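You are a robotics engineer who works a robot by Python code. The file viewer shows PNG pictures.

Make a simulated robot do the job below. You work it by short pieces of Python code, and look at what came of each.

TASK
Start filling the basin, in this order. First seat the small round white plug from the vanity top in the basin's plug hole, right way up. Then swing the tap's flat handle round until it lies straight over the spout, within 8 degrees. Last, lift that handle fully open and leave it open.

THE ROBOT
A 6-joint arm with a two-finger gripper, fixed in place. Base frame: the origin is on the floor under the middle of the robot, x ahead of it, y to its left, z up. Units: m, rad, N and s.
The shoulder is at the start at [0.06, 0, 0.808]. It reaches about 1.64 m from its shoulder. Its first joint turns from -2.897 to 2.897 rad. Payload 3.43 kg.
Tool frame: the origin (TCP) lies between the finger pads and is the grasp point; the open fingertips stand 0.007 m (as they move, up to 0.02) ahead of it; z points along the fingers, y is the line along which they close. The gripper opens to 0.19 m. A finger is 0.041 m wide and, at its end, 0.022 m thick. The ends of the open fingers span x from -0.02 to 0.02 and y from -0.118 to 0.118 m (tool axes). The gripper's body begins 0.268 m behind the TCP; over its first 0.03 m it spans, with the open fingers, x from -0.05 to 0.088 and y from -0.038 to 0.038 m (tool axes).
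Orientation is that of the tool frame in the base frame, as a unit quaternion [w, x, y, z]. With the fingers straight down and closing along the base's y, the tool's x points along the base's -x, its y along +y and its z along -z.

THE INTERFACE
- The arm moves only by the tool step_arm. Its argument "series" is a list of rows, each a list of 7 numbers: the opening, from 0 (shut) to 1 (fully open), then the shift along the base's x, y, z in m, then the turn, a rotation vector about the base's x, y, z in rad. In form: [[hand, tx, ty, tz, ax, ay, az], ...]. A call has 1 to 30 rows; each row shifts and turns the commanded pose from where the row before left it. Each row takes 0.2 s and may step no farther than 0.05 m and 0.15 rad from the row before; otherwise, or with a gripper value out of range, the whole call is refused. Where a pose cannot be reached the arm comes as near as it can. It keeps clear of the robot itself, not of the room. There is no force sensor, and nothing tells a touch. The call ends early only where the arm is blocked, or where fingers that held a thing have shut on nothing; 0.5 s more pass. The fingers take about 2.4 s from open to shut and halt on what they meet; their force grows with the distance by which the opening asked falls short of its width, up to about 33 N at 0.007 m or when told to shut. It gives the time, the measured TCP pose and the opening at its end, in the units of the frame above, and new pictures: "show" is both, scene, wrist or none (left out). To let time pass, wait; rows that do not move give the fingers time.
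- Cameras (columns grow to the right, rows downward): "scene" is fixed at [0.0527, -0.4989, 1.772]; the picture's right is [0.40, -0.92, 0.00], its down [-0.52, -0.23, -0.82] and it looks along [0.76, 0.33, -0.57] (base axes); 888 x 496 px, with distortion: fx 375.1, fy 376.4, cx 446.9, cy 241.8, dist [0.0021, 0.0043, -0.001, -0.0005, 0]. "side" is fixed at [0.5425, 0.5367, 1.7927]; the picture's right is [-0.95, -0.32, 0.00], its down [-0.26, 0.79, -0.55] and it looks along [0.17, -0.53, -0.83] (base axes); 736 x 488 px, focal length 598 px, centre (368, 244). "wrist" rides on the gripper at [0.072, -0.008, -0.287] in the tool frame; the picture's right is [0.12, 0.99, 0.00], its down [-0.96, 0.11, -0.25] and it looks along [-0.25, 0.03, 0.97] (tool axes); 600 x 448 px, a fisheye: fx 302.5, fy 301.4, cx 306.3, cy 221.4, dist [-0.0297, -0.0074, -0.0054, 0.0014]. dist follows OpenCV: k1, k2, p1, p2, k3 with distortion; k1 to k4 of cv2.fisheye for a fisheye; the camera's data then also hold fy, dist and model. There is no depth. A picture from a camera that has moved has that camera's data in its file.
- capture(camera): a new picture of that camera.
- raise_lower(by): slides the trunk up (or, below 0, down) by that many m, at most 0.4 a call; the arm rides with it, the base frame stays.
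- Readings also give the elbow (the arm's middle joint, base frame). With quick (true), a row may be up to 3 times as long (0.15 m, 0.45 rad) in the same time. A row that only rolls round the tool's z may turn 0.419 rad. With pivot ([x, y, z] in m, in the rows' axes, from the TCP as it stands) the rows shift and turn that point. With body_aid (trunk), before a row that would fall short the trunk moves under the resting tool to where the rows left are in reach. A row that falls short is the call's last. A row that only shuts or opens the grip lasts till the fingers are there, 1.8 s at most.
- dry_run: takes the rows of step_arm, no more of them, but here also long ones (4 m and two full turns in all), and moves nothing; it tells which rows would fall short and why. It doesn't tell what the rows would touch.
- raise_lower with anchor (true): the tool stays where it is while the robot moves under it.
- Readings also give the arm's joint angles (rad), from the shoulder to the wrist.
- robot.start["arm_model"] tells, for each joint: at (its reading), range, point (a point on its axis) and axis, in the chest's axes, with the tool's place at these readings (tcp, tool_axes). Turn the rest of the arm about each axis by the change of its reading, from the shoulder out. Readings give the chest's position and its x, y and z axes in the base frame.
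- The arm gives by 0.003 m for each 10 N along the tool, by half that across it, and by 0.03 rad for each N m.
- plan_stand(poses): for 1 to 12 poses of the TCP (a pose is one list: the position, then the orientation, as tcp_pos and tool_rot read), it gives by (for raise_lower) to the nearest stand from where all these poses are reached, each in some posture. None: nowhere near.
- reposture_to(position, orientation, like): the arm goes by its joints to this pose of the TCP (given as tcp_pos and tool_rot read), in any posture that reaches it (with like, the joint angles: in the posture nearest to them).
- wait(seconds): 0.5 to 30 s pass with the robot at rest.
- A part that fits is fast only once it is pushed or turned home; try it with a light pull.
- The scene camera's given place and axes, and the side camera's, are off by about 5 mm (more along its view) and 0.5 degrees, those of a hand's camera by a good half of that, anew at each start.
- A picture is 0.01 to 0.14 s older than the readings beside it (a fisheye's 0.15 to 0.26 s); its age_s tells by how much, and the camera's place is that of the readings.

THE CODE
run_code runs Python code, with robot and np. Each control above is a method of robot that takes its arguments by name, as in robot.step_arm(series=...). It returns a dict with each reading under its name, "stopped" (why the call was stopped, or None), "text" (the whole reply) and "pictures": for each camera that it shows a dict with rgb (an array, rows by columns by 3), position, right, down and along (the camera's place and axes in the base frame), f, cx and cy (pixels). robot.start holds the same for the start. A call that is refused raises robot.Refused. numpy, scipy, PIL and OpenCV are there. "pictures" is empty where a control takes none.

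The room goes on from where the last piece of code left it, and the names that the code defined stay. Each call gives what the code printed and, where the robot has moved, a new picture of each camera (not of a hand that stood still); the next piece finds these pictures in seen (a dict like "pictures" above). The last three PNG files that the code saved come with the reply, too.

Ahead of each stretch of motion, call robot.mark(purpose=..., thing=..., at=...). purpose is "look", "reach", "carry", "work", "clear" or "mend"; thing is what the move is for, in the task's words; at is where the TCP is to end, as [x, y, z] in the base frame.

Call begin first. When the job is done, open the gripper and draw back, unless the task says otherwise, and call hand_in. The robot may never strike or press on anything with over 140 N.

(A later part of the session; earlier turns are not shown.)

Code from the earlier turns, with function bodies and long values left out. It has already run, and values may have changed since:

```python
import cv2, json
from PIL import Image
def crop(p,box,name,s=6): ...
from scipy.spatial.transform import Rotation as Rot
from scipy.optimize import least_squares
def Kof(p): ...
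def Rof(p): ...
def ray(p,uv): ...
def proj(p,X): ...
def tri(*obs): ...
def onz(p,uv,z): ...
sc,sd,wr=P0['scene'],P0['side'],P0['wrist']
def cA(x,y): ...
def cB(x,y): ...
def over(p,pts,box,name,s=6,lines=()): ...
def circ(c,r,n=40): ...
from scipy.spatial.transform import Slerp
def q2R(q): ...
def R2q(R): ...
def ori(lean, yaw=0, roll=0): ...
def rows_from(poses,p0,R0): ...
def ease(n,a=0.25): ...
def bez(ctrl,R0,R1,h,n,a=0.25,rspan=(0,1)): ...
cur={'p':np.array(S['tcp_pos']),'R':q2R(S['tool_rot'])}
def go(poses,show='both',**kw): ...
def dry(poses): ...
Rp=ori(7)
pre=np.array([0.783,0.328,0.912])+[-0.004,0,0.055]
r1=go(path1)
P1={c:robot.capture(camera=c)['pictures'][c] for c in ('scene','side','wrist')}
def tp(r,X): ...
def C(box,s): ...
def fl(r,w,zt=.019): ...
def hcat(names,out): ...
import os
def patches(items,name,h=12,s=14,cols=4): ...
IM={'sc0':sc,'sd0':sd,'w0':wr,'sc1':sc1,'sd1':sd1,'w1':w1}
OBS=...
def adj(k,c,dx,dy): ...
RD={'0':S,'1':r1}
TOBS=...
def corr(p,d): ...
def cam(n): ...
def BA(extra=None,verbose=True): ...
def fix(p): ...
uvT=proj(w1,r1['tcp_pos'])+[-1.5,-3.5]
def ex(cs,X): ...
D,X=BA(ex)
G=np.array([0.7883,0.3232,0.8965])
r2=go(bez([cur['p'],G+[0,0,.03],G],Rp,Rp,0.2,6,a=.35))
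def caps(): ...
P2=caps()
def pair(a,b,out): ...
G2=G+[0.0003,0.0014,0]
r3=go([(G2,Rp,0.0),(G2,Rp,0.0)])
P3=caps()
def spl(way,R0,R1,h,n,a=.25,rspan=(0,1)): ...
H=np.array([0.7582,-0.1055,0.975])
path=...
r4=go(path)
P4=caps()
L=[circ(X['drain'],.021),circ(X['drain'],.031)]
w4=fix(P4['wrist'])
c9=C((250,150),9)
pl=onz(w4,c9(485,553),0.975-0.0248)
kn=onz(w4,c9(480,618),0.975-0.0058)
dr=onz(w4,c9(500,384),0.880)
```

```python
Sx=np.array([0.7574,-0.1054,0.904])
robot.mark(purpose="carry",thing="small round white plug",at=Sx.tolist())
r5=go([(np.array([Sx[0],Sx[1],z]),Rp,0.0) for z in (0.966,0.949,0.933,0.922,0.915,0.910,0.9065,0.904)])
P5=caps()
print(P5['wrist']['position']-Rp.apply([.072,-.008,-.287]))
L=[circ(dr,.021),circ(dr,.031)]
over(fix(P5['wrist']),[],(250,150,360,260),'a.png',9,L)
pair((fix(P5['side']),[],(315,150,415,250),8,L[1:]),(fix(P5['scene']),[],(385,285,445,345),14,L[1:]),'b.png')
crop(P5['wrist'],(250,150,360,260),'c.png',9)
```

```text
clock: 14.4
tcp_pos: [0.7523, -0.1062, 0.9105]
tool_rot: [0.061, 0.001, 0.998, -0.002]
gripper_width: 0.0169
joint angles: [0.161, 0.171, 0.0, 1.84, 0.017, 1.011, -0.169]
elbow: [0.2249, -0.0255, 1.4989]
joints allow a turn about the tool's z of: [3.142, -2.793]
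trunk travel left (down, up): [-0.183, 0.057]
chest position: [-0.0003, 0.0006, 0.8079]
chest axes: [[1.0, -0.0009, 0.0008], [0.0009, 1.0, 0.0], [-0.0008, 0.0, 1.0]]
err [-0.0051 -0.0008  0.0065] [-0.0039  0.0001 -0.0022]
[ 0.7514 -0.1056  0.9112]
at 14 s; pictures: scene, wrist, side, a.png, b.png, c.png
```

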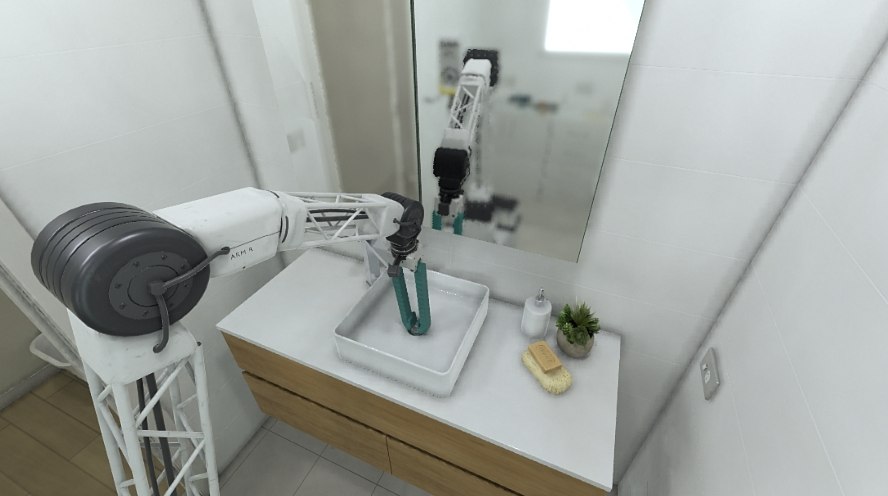

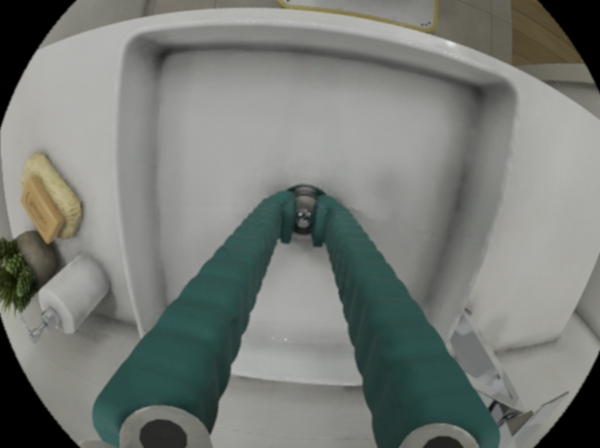

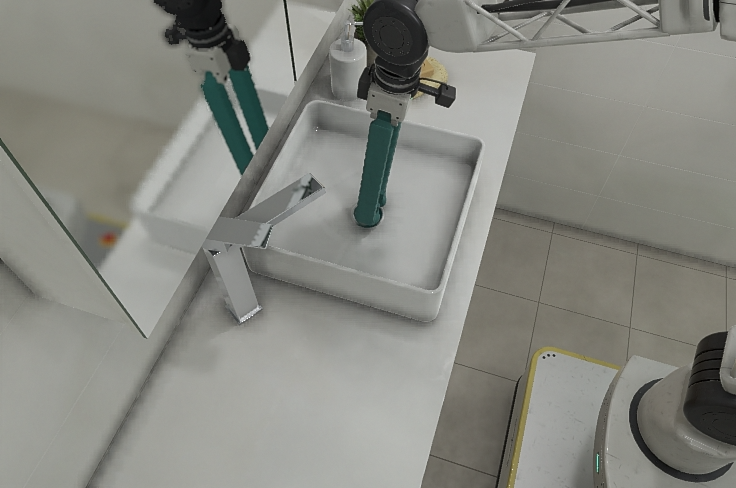

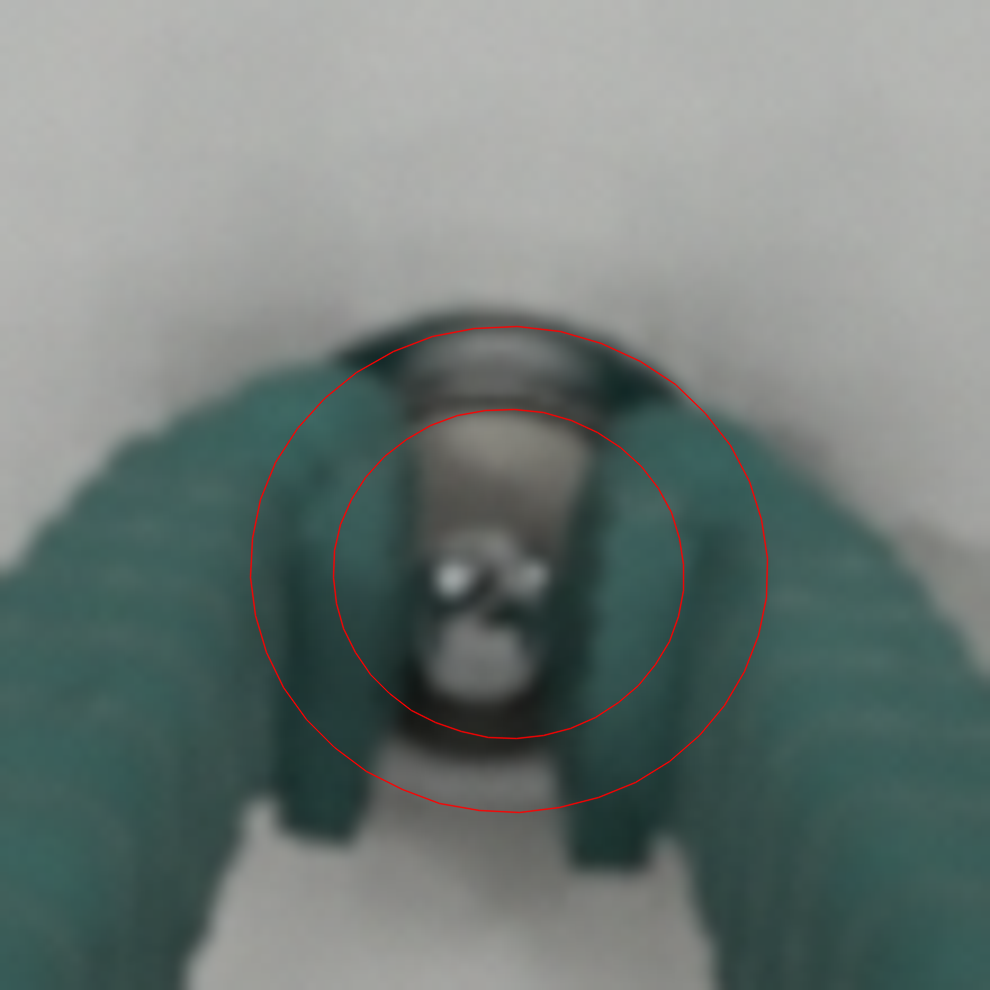

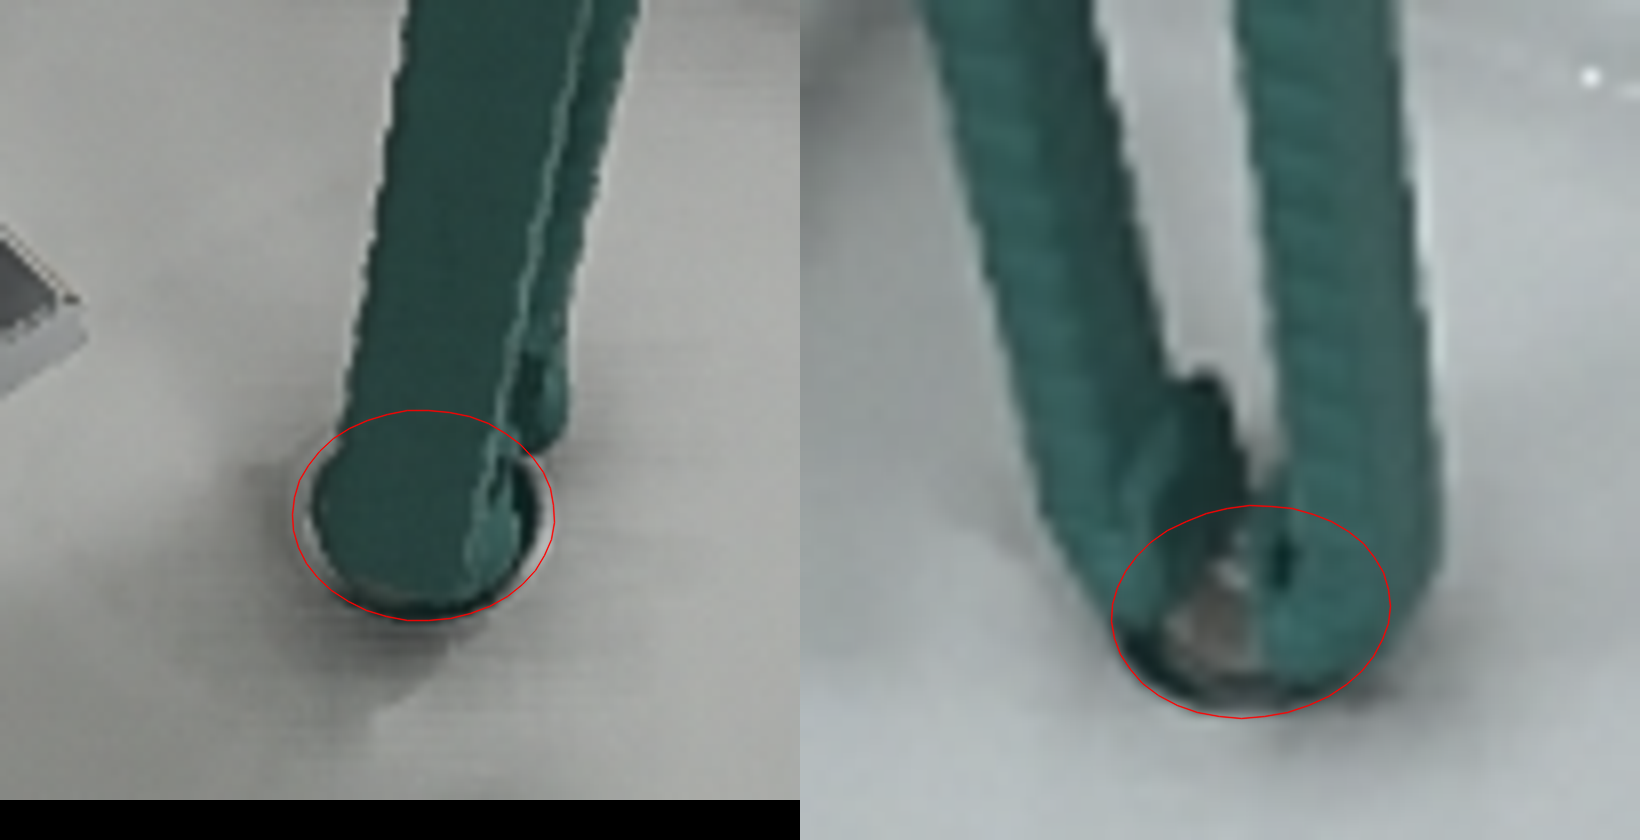

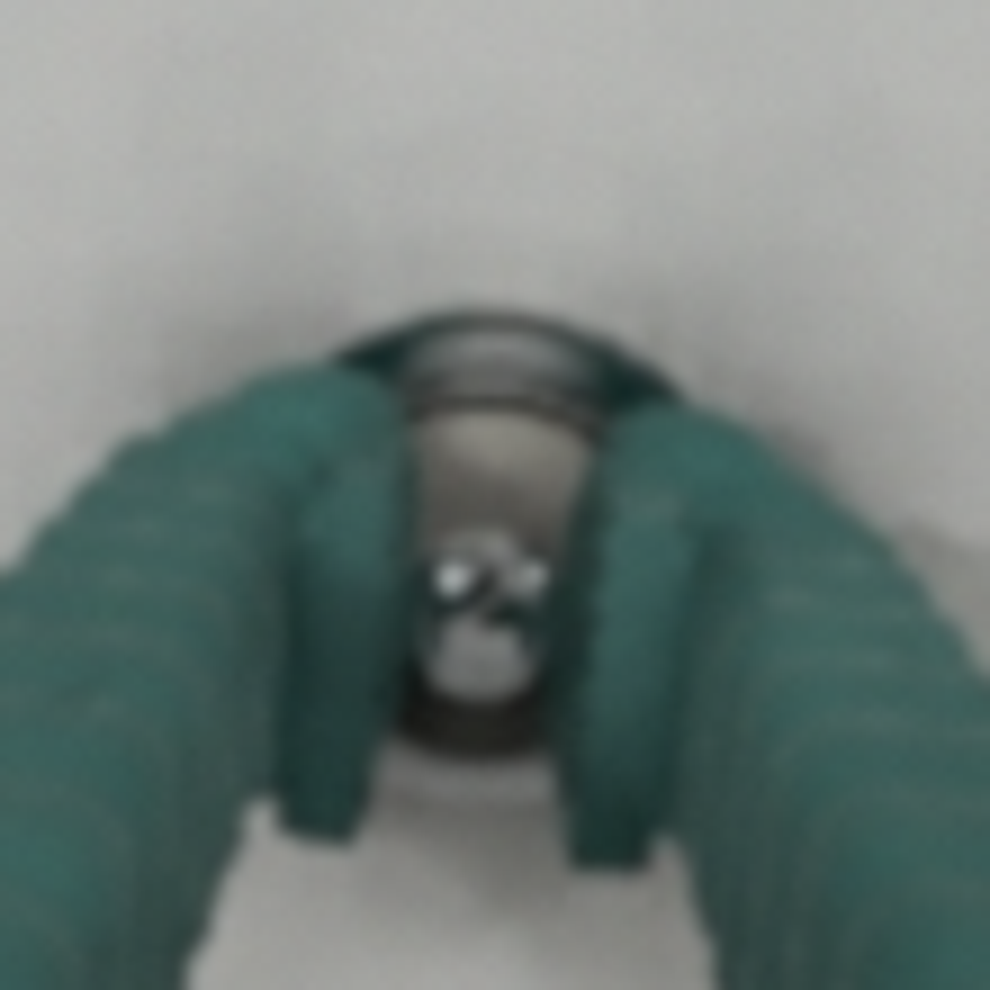

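```python
def avg(c,n=8):
    ps=[robot.capture(camera=c)['pictures'][c] for _ in range(n)];q=dict(ps[-1]);q['rgb']=np.mean([p['rgb'] for p in ps],0).round().astype(np.uint8);q['f32']=np.mean([p['rgb'] for p in ps],0);return q
def dark(p,uv,r=2):
    g=p['rgb'].astype(float).mean(2);u,v=uv
    for _ in range(4):
        ys,xs=np.mgrid[int(round(v))-r:int(round(v))+r+1,int(round(u))-r:int(round(u))+r+1];t=g[ys,xs];w=np.clip(np.median(t)-t-8,0,None);u=(w*xs).sum()/w.sum();v=(w*ys).sum()/w.sum()
    return np.array([u,v])
scr=[('u',-1),('u',1),('l',-1),('l',1)]
for nm,P,r,cmd in (('1',P1,r1,pre),('2',P2,r2,G),('3',P3,r3,G2),('4',P4,r4,H),('5',P5,r5,Sx)):
    s=fix(P['side']);e=[]
    for k,sx in scr:
        Xs=cmd+Rp.apply([sx*.0198,.0383,-.305 if k=='u' else -.2781]);uv=proj(s,Xs);uv0=proj(s,tp(r,[sx*.0198,.0383,-.305 if k=='u' else -.2781]));e.append(dark(s,uv0)-uv)
    print(nm,np.round(np.ravel(e),2),'px/mm',[np.round(proj(s,Xs+d)-uv,2) for d in np.eye(3)*.001])
w5=avg('wrist')
def enh(p,box,name,s=14,g=.7):
    a=p.get('f32',p['rgb']).astype(np.float32)[box[1]:box[3],box[0]:box[2]];a=cv2.resize(a,None,fx=s,fy=s,interpolation=cv2.INTER_CUBIC)
    a=a+1.0*(a-cv2.GaussianBlur(a,(0,0),s*1.0));a=np.clip(a/np.percentile(a,99.8),0,1)**g*255;Image.fromarray(a.astype(np.uint8)).save(name)
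enh(w5,(270,175,340,250),'a.png');enh(avg('scene'),(395,300,440,345),'b.png',20);enh(sd,(345,193,390,233),'c.png',22,1)
```

```text
1 [-2.11 -0.15 -2.3  -0.21 -1.89 -0.17 -3.81  2.6 ] px/mm [array([-0.94, -0.31]), array([-0.44,  0.93]), array([-0.18, -0.39])]
2 [-0.46 -1.08 -0.66 -1.08 -0.52 -1.17 -5.94 -0.76] px/mm [array([-0.85, -0.29]), array([-0.39,  0.86]), array([-0.15, -0.33])]
3 [-0.   -1.18  0.03 -1.33  0.12 -1.32 -1.72 -0.37] px/mm [array([-0.85, -0.29]), array([-0.39,  0.86]), array([-0.15, -0.33])]
4 [-2.77  1.51 -2.69  1.39 -2.58  1.47 -2.32  1.51] px/mm [array([-0.72, -0.16]), array([-0.22,  0.49]), array([ 0.03, -0.59])]
5 [ 1.65 -2.15  2.02 -2.37  1.78 -2.32  1.71 -2.02] px/mm [array([-0.67, -0.16]), array([-0.2 ,  0.48]), array([ 0.03, -0.51])]
at 14 s; pictures: a.png, b.png, c.png
```

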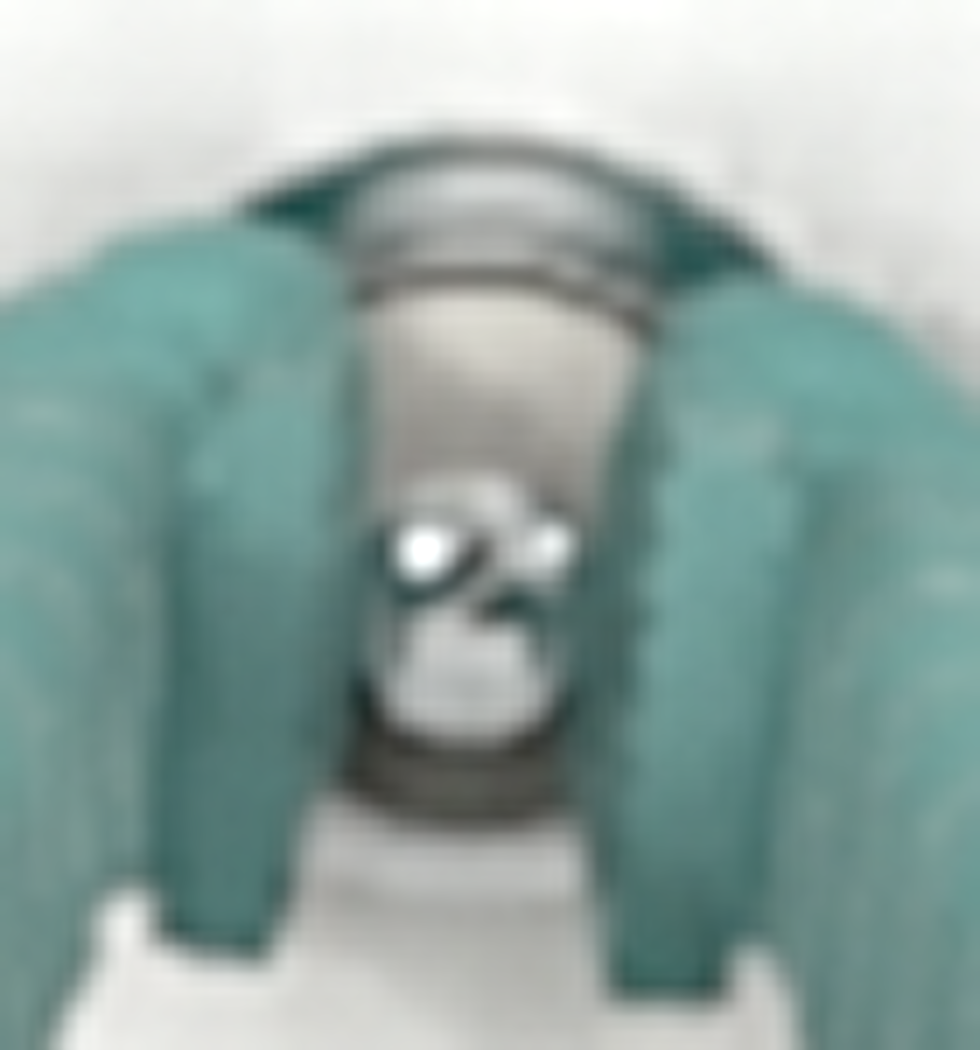

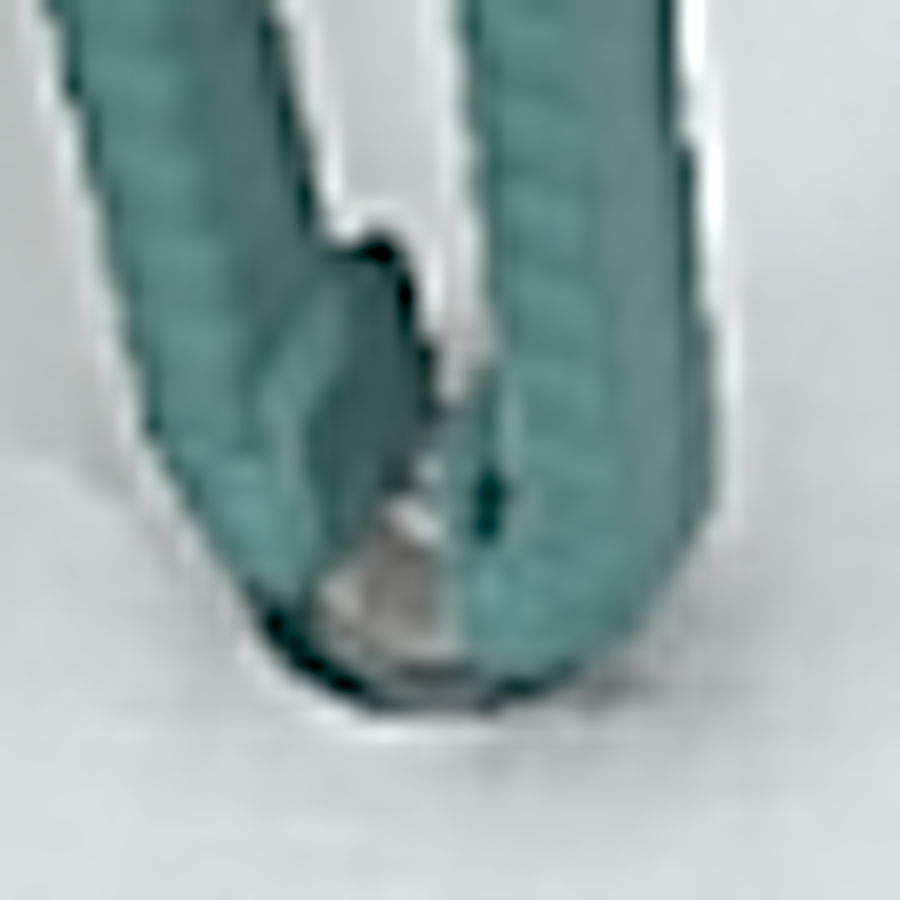

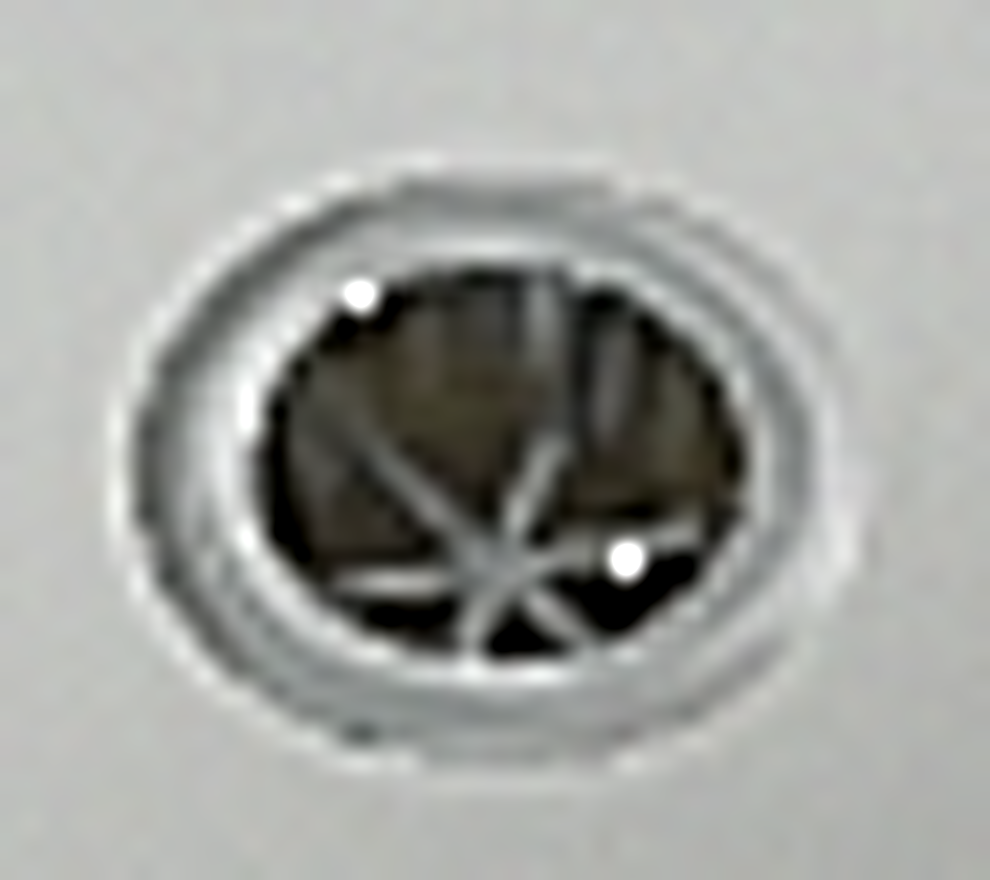

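```python
IM.update({'w2':P2['wrist'],'sd2':P2['side'],'sc2':P2['scene'],'w4':P4['wrist'],'sd4':P4['side'],'sc4':P4['scene'],'w5':w5,'sd5':P5['side'],'sc5':P5['scene']})
RD.update({'2':r2,'4':r4,'5':r5})
it=[]
for k in OBS:
    for n in ('w2','w4','w5'):
        uv=proj(fix(IM[n]),X[k])
        if 3<uv[0]<597 and 3<uv[1]<445 and not (k in('knob','disc') and n!='w2'): it.append((k+' '+n,IM[n],uv))
patches(it,'a.png',cols=5,h=16,s=10)
NEW={l:uv for l,p,uv in it}
it=[]
for n in '245':
    for kind,L in (('p-',[.0217,-.0262,-.2607]),('u-+',[.0198,-.0383,-.305]),('l-+',[.0198,-.0383,-.2781]),('l--',[-.0198,-.0383,-.2781])):
        it.append((kind+' sc'+n,IM['sc'+n],proj(fix(IM['sc'+n]),tp(RD[n],L))))
patches(it,'b.png',cols=4)
NEW.update({l:uv for l,p,uv in it})
```

```text
at 14 s; pictures: a.png, b.png
```

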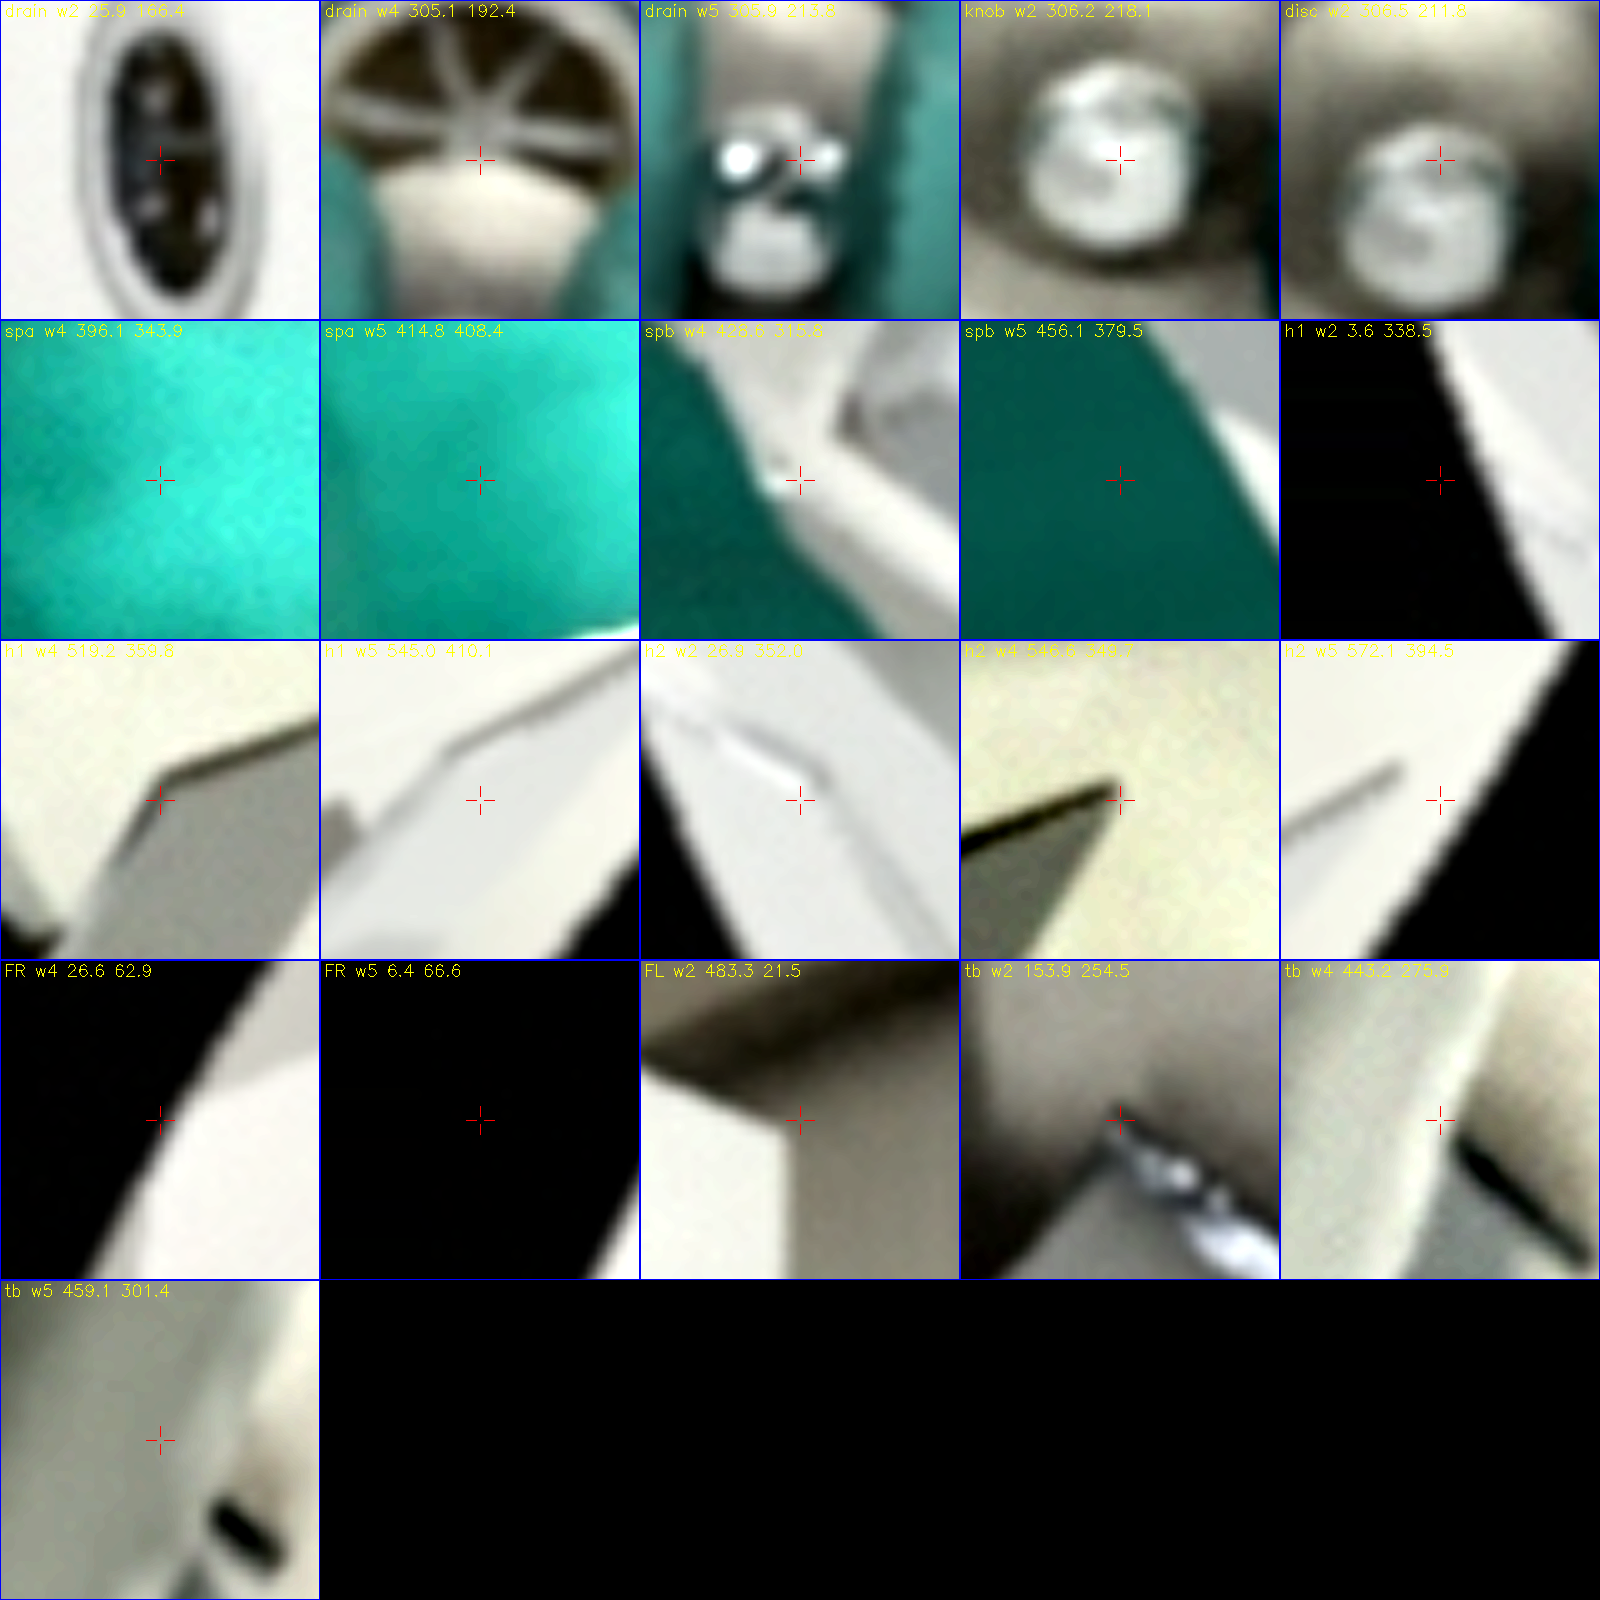

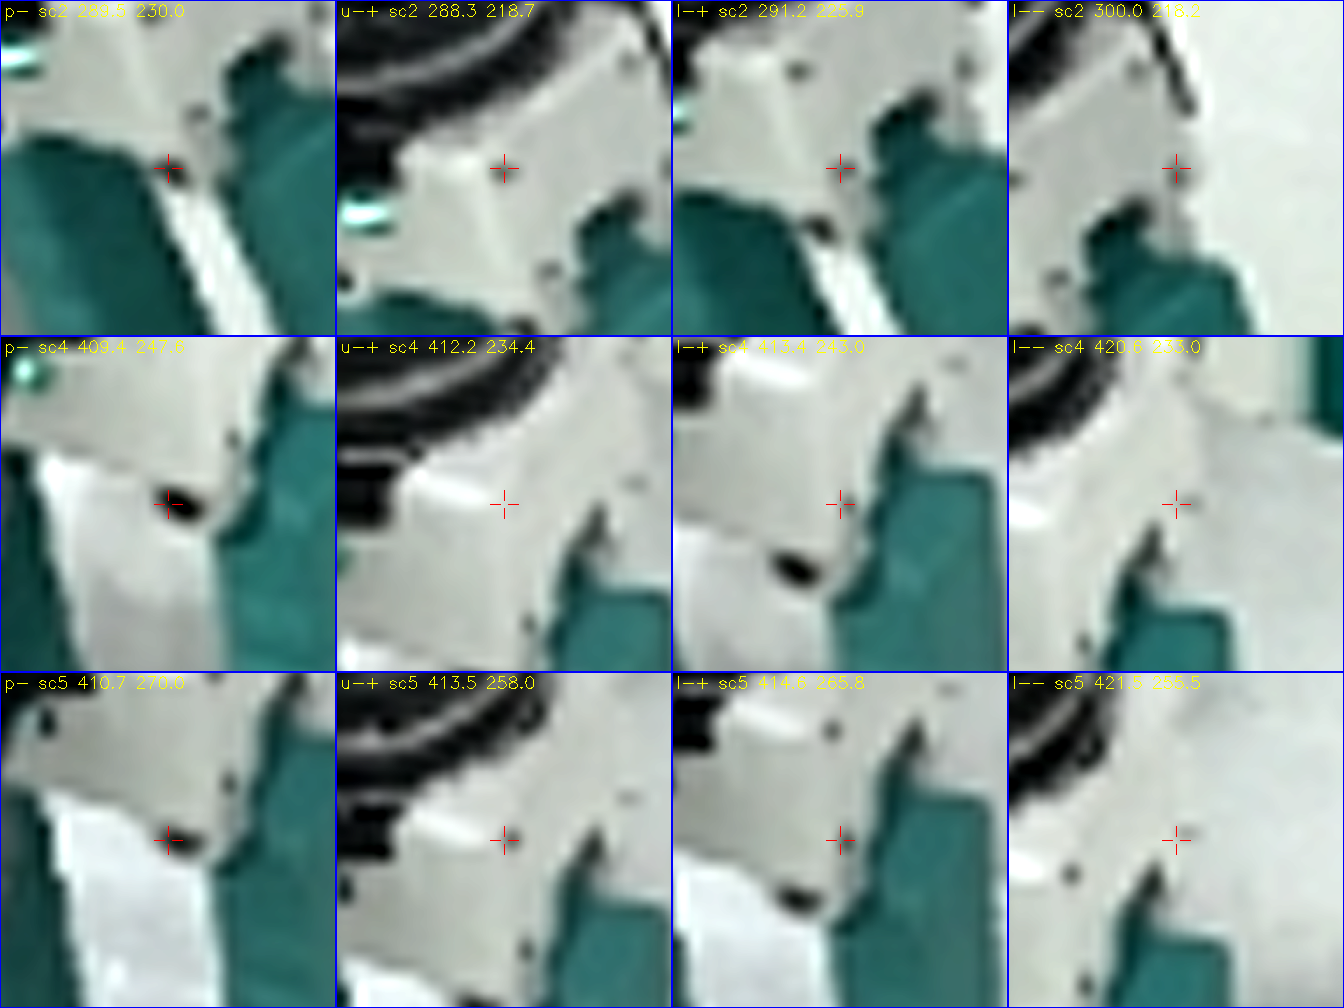

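```python
def add(l,dx,dy):
    k,n=l.split();OBS[k][n]=tuple(NEW[l]+[dx,dy])
add('drain w2',.9,.4);add('drain w4',-.1,-.3);add('knob w2',-.9,-.4);add('h1 w4',.3,-1.0);add('h1 w5',-3.4,-3.6);add('h2 w4',-.1,-.6);add('h2 w5',-3.6,-2.6);add('h2 w2',2.2,-.8);add('FL w2',-1.2,.7);add('tb w2',-.3,-.3)
OBS['drain']['w5']=c9(488,559)
for l,kind,sx,d in (('p- sc2','p',1,(.3,.3)),('u-+ sc2','u',1,(0,.1)),('l-+ sc2','l',1,(.3,.1)),('l-- sc2','l',-1,(.1,.4)),('p- sc4','p',1,(.9,.1)),('l-+ sc4','l',1,(.6,0)),('l-- sc4','l',-1,(.8,0)),('p- sc5','p',1,(.9,.1)),('u-+ sc5','u',1,(.5,0)),('l-+ sc5','l',1,(.5,.1)),('l-- sc5','l',-1,(.7,-.4))):
    TOBS.append((l.split()[1],kind,sx,-1,NEW[l]+d))
for n in '245':
    s=fix(IM['sd'+n])
    for k,sx in scr:
        if n=='2' and (k,sx)==('l',1): continue
        TOBS.append(('sd'+n,k,sx,1,dark(s,proj(s,tp(RD[n],[sx*.0198,.0383,-.305 if k=='u' else -.2781])))))
# wrist mount in tool frame (mean over readings)
Rm=Rot.from_matrix([Rof(IM['w'+n])@q2R(RD[n]['tool_rot']).as_matrix() for n in RD]).mean().as_matrix()
tm=np.array([.072,-.008,-.287]);print(Rm,[q2R(RD[n]['tool_rot']).inv().apply(IM['w'+n]['position']-RD[n]['tcp_pos']) for n in RD])
def pose0(n):
    w=IM['w'+n];R=Rot.from_matrix(Rof(w).T@Rm);return (w['position']-R.apply(tm)+np.array(RD[n]['tcp_pos']))/2,R
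def wcam(p,R,d):
    q=dict(wr);q['position']=p+R.apply(tm);q['right'],q['down'],q['along']=Rm@R.as_matrix().T;return corr(q,d)
def BA2(extra=None,verbose=1):
    keys=list(OBS);ns=list(RD);m=25+6*len(ns)
    x0=np.r_[D.ravel(),[.02,.038,-.305,-.278,.022,.026,-.26],np.zeros(6*len(ns)),np.concatenate([tri(*[(fix(IM[c]),uv) for c,uv in OBS[k].items()])[0] for k in keys])]
    sig=np.r_[[.004,.004,.007,.007,.007,.007]*2,[.002,.002,.004,.004,.004,.004]];p0={n:pose0(n) for n in ns};out={}
    def res(x,pr=False):
        e_=x[25:m].reshape(-1,6);ps={n:(p0[n][0]+e_[i,:3],Rot.from_rotvec(e_[i,3:])*p0[n][1]) for i,n in enumerate(ns)}
        f=[corr(sc,x[:6]),corr(sd,x[6:12])]
        cs={n:(wcam(*ps[n[1:]],x[12:18]) if n[0]=='w' else f[cam(n)]) for n in IM}
        a,b,zu,zl,c,d,zp=x[18:25];X=dict(zip(keys,x[m:].reshape(-1,3)));o=[x[:18]/sig,(e_/[.001,.001,.001,.0015,.0015,.0015]).ravel()]
        for k in keys:
            e=[proj(cs[n],X[k])-uv for n,uv in OBS[k].items()];o+=[v/.45 for v in e]
            if pr:print(k,X[k],np.round(np.ravel(e),1))
        for n,kind,sx,sy,uv in TOBS:
            p,R=ps[n[2:]];e=proj(cs[n],p+R.apply({'u':[sx*a,sy*b,zu],'l':[sx*a,sy*b,zl],'p':[c,sy*d,zp]}[kind]))-uv;o.append(e/.4)
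            if pr and verbose>1:print(n,kind,np.round(e,1))
        o.append([(X['FR'][2]-X['FL'][2])/.0005,(X['spa'][2]-X['spb'][2])/.0005,(X['h1'][2]-X['h2'][2])/.0005,(X['tb'][2]-X['FL'][2]-.001)/.002]);o.append((X['knob']-X['disc'])[:2]/.0003)
        o.append((proj(cs['w1'],ps['1'][0])-uvT)/[1.,2.])
        if extra:o.append(extra(cs,X))
        out.update(cs=cs,ps=ps,X=X);return np.concatenate(o)
    s=least_squares(res,x0,x_scale=.005,loss='soft_l1',max_nfev=25);res(s.x,verbose);sd_=np.sqrt(np.diag(np.linalg.inv(s.jac.T@s.jac)))
    print(s.x[:18].reshape(3,6),s.x[18:25],'\n',s.x[25:m].reshape(-1,6),'sd',sd_[m:m+6])
    cs={n:dict(c,rgb=IM[n]['rgb']) for n,c in out['cs'].items()}
    return s.x[:18].reshape(3,6),out['X'],cs,out['ps']
D,X,CS,PS=BA2()
for n in PS: print(n,PS[n][0],(PS[n][1]*Rp.inv()).as_rotvec())
hk=PS['2'][0][2]-X['knob'][2];hd=PS['2'][0][2]-X['disc'][2];print(hk,hd)
for n,uk,ud in (('4',c9(480,618),c9(485,555)),('5',c9(480,615),c9(482,587))):
    z=PS[n][0][2];print(n,'knob',onz(CS['w'+n],uk,z-hk)-X['drain'],'disc',onz(CS['w'+n],ud,z-hd)-X['drain'])
```

```text
[[ 0.1176  0.9931  0.0001]
 [-0.9623  0.114  -0.2468]
 [-0.2451  0.0289  0.9691]] [array([ 0.073 , -0.0082, -0.2877]), array([ 0.0731, -0.0074, -0.2882]), array([ 0.0725, -0.0088, -0.2872]), array([ 0.0726, -0.0089, -0.2884]), array([ 0.0728, -0.0087, -0.2878])]
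drain [ 0.7564 -0.1052  0.8784] [-0.3  0.4  0.4  0.5 -0.  -0.3 -0.2  0.1 -0.4 -0.1  0.2 -0.2 -0.   0.2]
knob [0.7882 0.3243 0.8885] [ 0.2  0.2 -0.1  0.1 -0.   0.1  0.1  0.2]
disc [0.7882 0.3244 0.8699] [-0.  -0.1 -0.1  0.1 -0.3 -0.1]
spa [ 0.8221 -0.0165  1.0726] [-0.3  0.6  0.3 -0.  -0.6 -1. ]
spb [0.7905 0.0028 1.0721] [-0.4 -0.2 -0.5 -0.8 -0.4 -0.2]
h1 [0.8251 0.1108 1.1036] [ 1.1  0.1  0.7 -0.3  0.6 -0.1 -0.5 -0.1  0.7  0.6]
h2 [0.8191 0.1514 1.1036] [-0.8 -0.4 -0.5  0.4  0.5  0.1 -0.4 -0.1  0.7  0.2 -0.4 -0.2]
FR [ 0.5294 -0.6942  0.8608] [0.1 0.1 0.2 0.1 0.4 0.4]
FL [0.5295 0.5028 0.8607] [-0.6 -0.1  0.   1.1 -0.2  0.1  0.1 -0.2]
tb [0.8709 0.1352 0.8617] [ 0.3 -0.3 -0.  -0.6  0.1  0.1  0.1  0.2]
[[ 0.003  -0.0004  0.0009  0.0088 -0.0061  0.0005]
 [-0.0003 -0.0002  0.0002 -0.0001 -0.0018 -0.0029]
 [ 0.0012  0.0008  0.0007  0.0009 -0.0024 -0.003 ]] [ 0.0199  0.0379 -0.3022 -0.2752  0.0219  0.0263 -0.2582] 
 [[-0.0003 -0.0004 -0.0004  0.      0.0019 -0.0004]
 [-0.0003  0.0003 -0.0002 -0.0006 -0.001   0.0004]
 [-0.0002  0.0002  0.0007 -0.0004 -0.0001 -0.0004]
 [ 0.0003 -0.0012 -0.0009 -0.0006  0.0014 -0.0008]
 [ 0.0004  0.0016  0.0009  0.0046 -0.0018  0.0006]] sd [0.0014 0.0012 0.0031 0.0015 0.0011 0.0035]
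0 [ 0.5598 -0.1823  1.351 ] [0.0004 0.1226 0.    ]
1 [0.7785 0.3293 0.9683] [ 0.0005  0.0043 -0.0023]
2 [0.7871 0.3227 0.8972] [-0.0006  0.0035 -0.0034]
4 [ 0.7574 -0.1046  0.9758] [-0.0035  0.0016 -0.0021]
5 [ 0.7525 -0.1049  0.9118] [ 0.0008 -0.0031 -0.0013]
0.008651402268083364 0.027335153776413046
4 knob [ 0.0028 -0.0004  0.0888] disc [ 0.0018 -0.0004  0.0701]
5 knob [-0.0024 -0.0007  0.0248] disc [ 0.0011 -0.0005  0.0061]
at 14 s; pictures: none, as the robot has not moved
```

```python
print('mirror',tri((fix(sd),(295.3,80)),(fix(sc),cB(917,106))))
Rq=ori(-3)
U=np.array([0.7568,-0.1051,0.919])
robot.mark(purpose="mend",thing="small round white plug",at=U.tolist())
r6=go([(np.array([0.7545,-0.1053,0.912]),Rp,0.),(np.array([0.7545,-0.1052,0.917]),ori(5),0.),(np.array([0.7555,-0.1051,0.919]),ori(2),0.),(np.array([0.7563,-0.1051,0.919]),ori(-1),0.),(U,Rq,0.)])
P6={c:avg(c,6) for c in ('wrist','scene','side')}
enh(P6['wrist'],(270,175,340,250),'a.png');enh(P6['scene'],(395,300,440,345),'b.png',20);enh(P6['side'],(340,185,395,235),'c.png',18,1)
```

```text
mirror (array([ 0.8578, -0.0807,  1.195 ]), [array([0.4, 0.6]), array([ 0.2, -0.3])])
clock: 15.9
tcp_pos: [0.7567, -0.1036, 0.9194]
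tool_rot: [-0.027, 0.001, 1.0, 0.001]
gripper_width: 0.0169
joint angles: [0.145, 0.267, 0.0, 1.681, -0.007, 1.248, -0.141]
elbow: [0.2878, -0.033, 1.4779]
joints allow a turn about the tool's z of: [3.142, -2.793]
trunk travel left (down, up): [-0.183, 0.057]
chest position: [-0.0008, 0.0, 0.8087]
chest axes: [[1.0, 0.0, -0.0002], [0.0, 1.0, 0.0001], [0.0002, -0.0001, 1.0]]
err [-0.0001  0.0015  0.0004] [ 0.0019  0.0016 -0.0021]
at 16 s; pictures: scene, wrist, side, a.png, b.png, c.png
```

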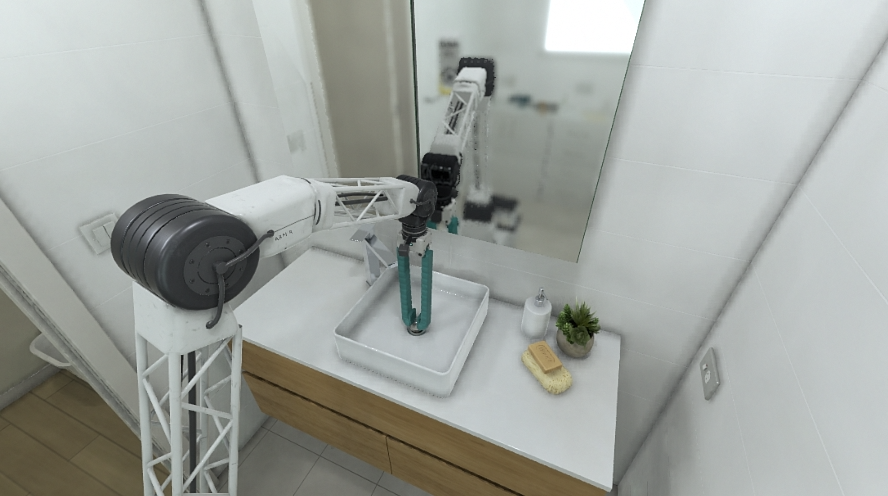

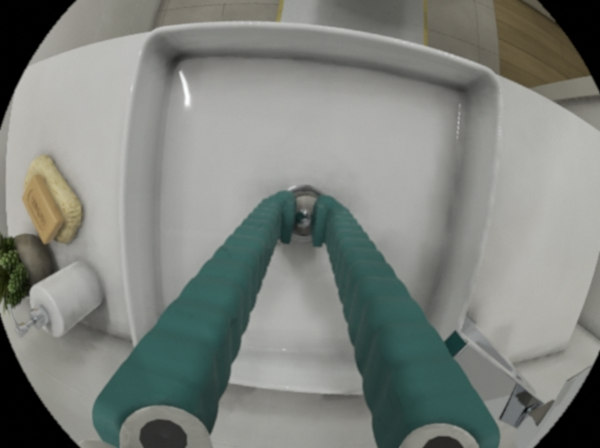

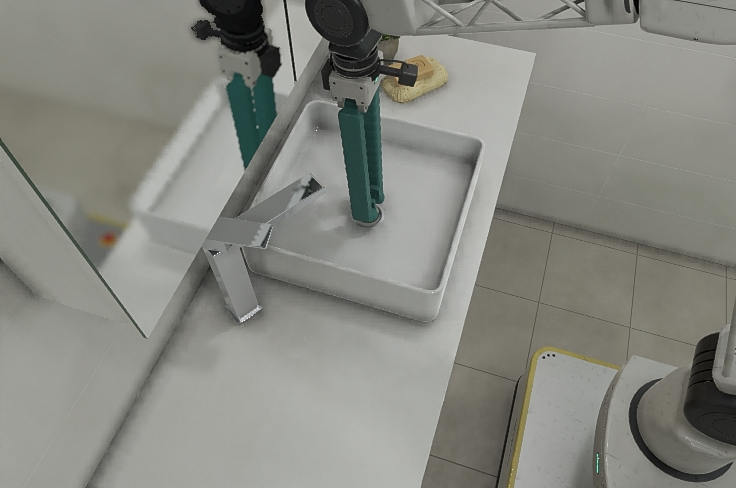

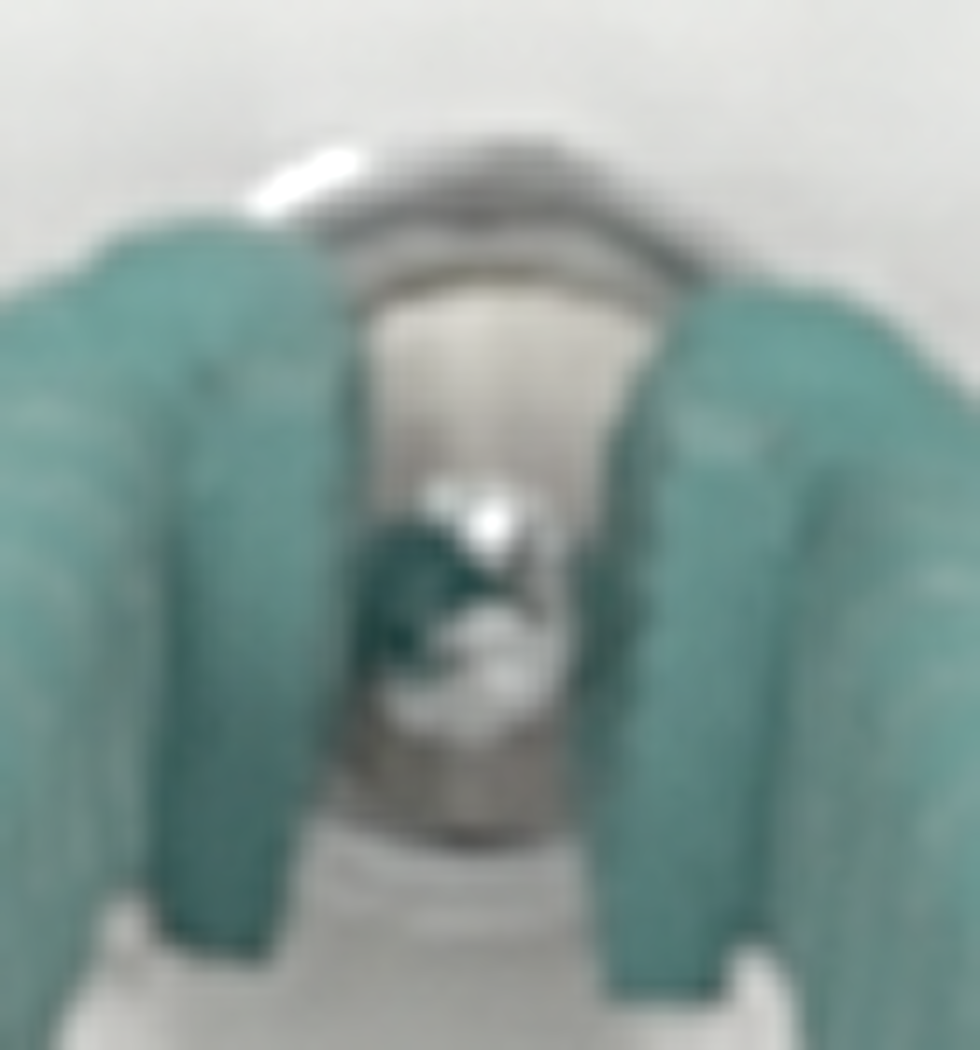

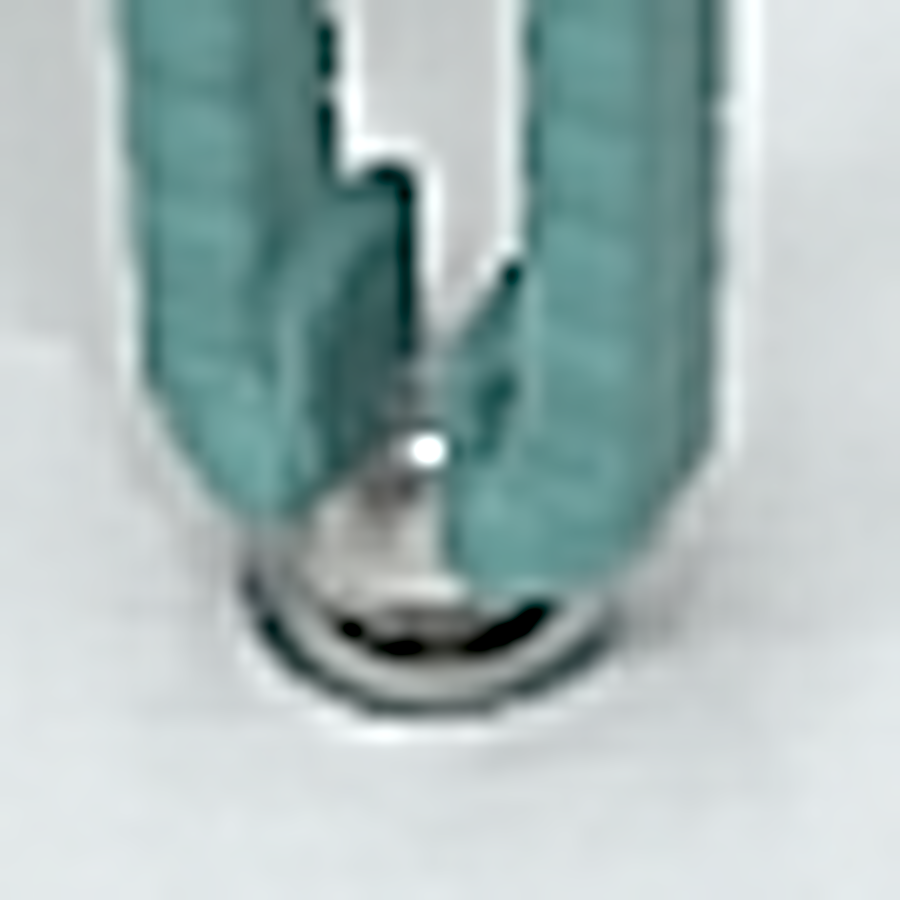

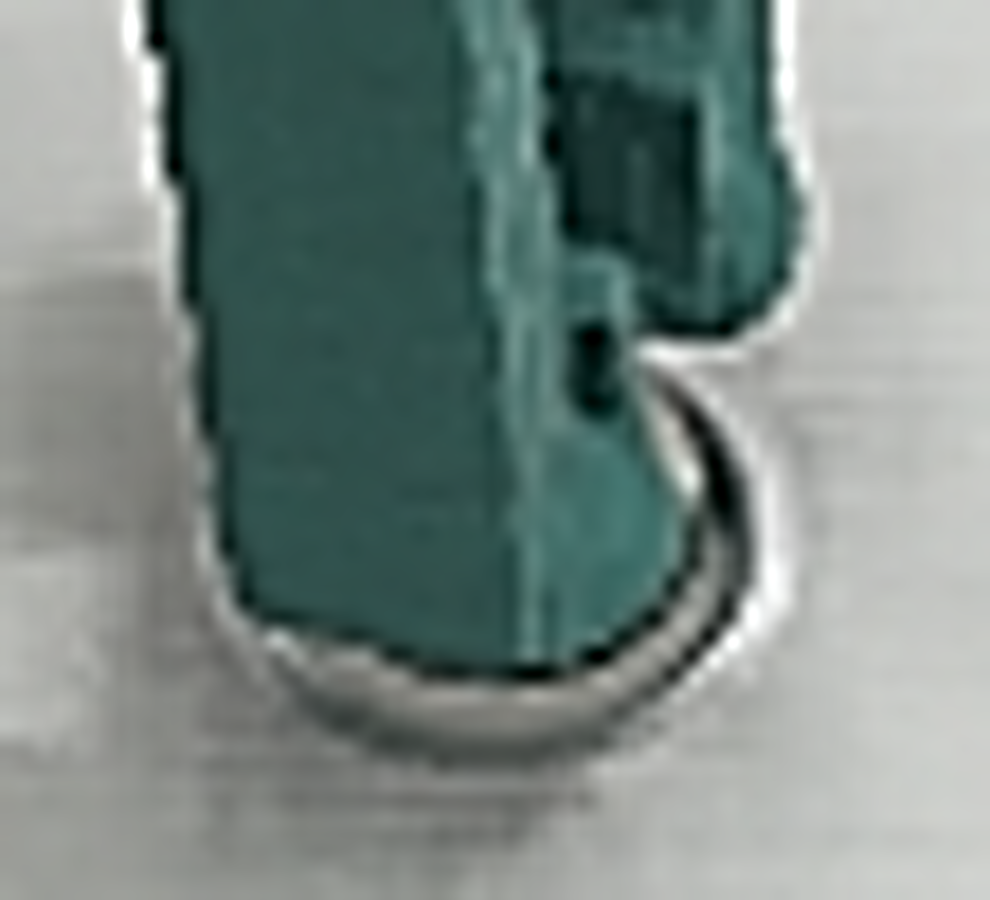

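```python
IM['w6']=P6['wrist'];RD['6']=r6
p6,R6=pose0('6');w6=dict(wcam(p6,R6,D[2]),rgb=P6['wrist']['rgb']);c14=C((270,175),14);zd=X['drain'][2]
print(p6)
top=onz(w6,c14(510,268),zd);print('inner top',top-X['drain'],'outer top',onz(w6,c14(520,135),zd-.001)-X['drain'],'outer bottom',onz(w6,c14(445,930),zd-.001)-X['drain'])
kn=onz(w6,c14(470,612),p6[2]-hk);d1=onz(w6,c14(503,287),p6[2]-hd);d2=onz(w6,c14(445,846),p6[2]-hd);print(kn-X['drain'],d1-X['drain'],d2-X['drain'])
over(w6,[kn],(265,170,345,255),'a.png',12,[circ(X['drain'],.021),circ(X['drain'],.0315),circ((d1+d2)/2,.0212)])
crop(w6,(265,170,345,255),'b.png',12)
over(fix(P6['scene']),[kn],(395,300,440,345),'c.png',20,[circ(X['drain'],.0315),circ((d1+d2)/2,.0212)])
```

```text
[ 0.7566 -0.1042  0.9202]
inner top [-0.0211  0.0011  0.    ] outer top [-0.0316  0.0007 -0.001 ] outer bottom [ 0.0334  0.0021 -0.001 ]
[0.0005 0.0004 0.0332] [-0.0211  0.0004  0.0145] [0.0225 0.001  0.0145]
at 16 s; pictures: a.png, b.png, c.png
```

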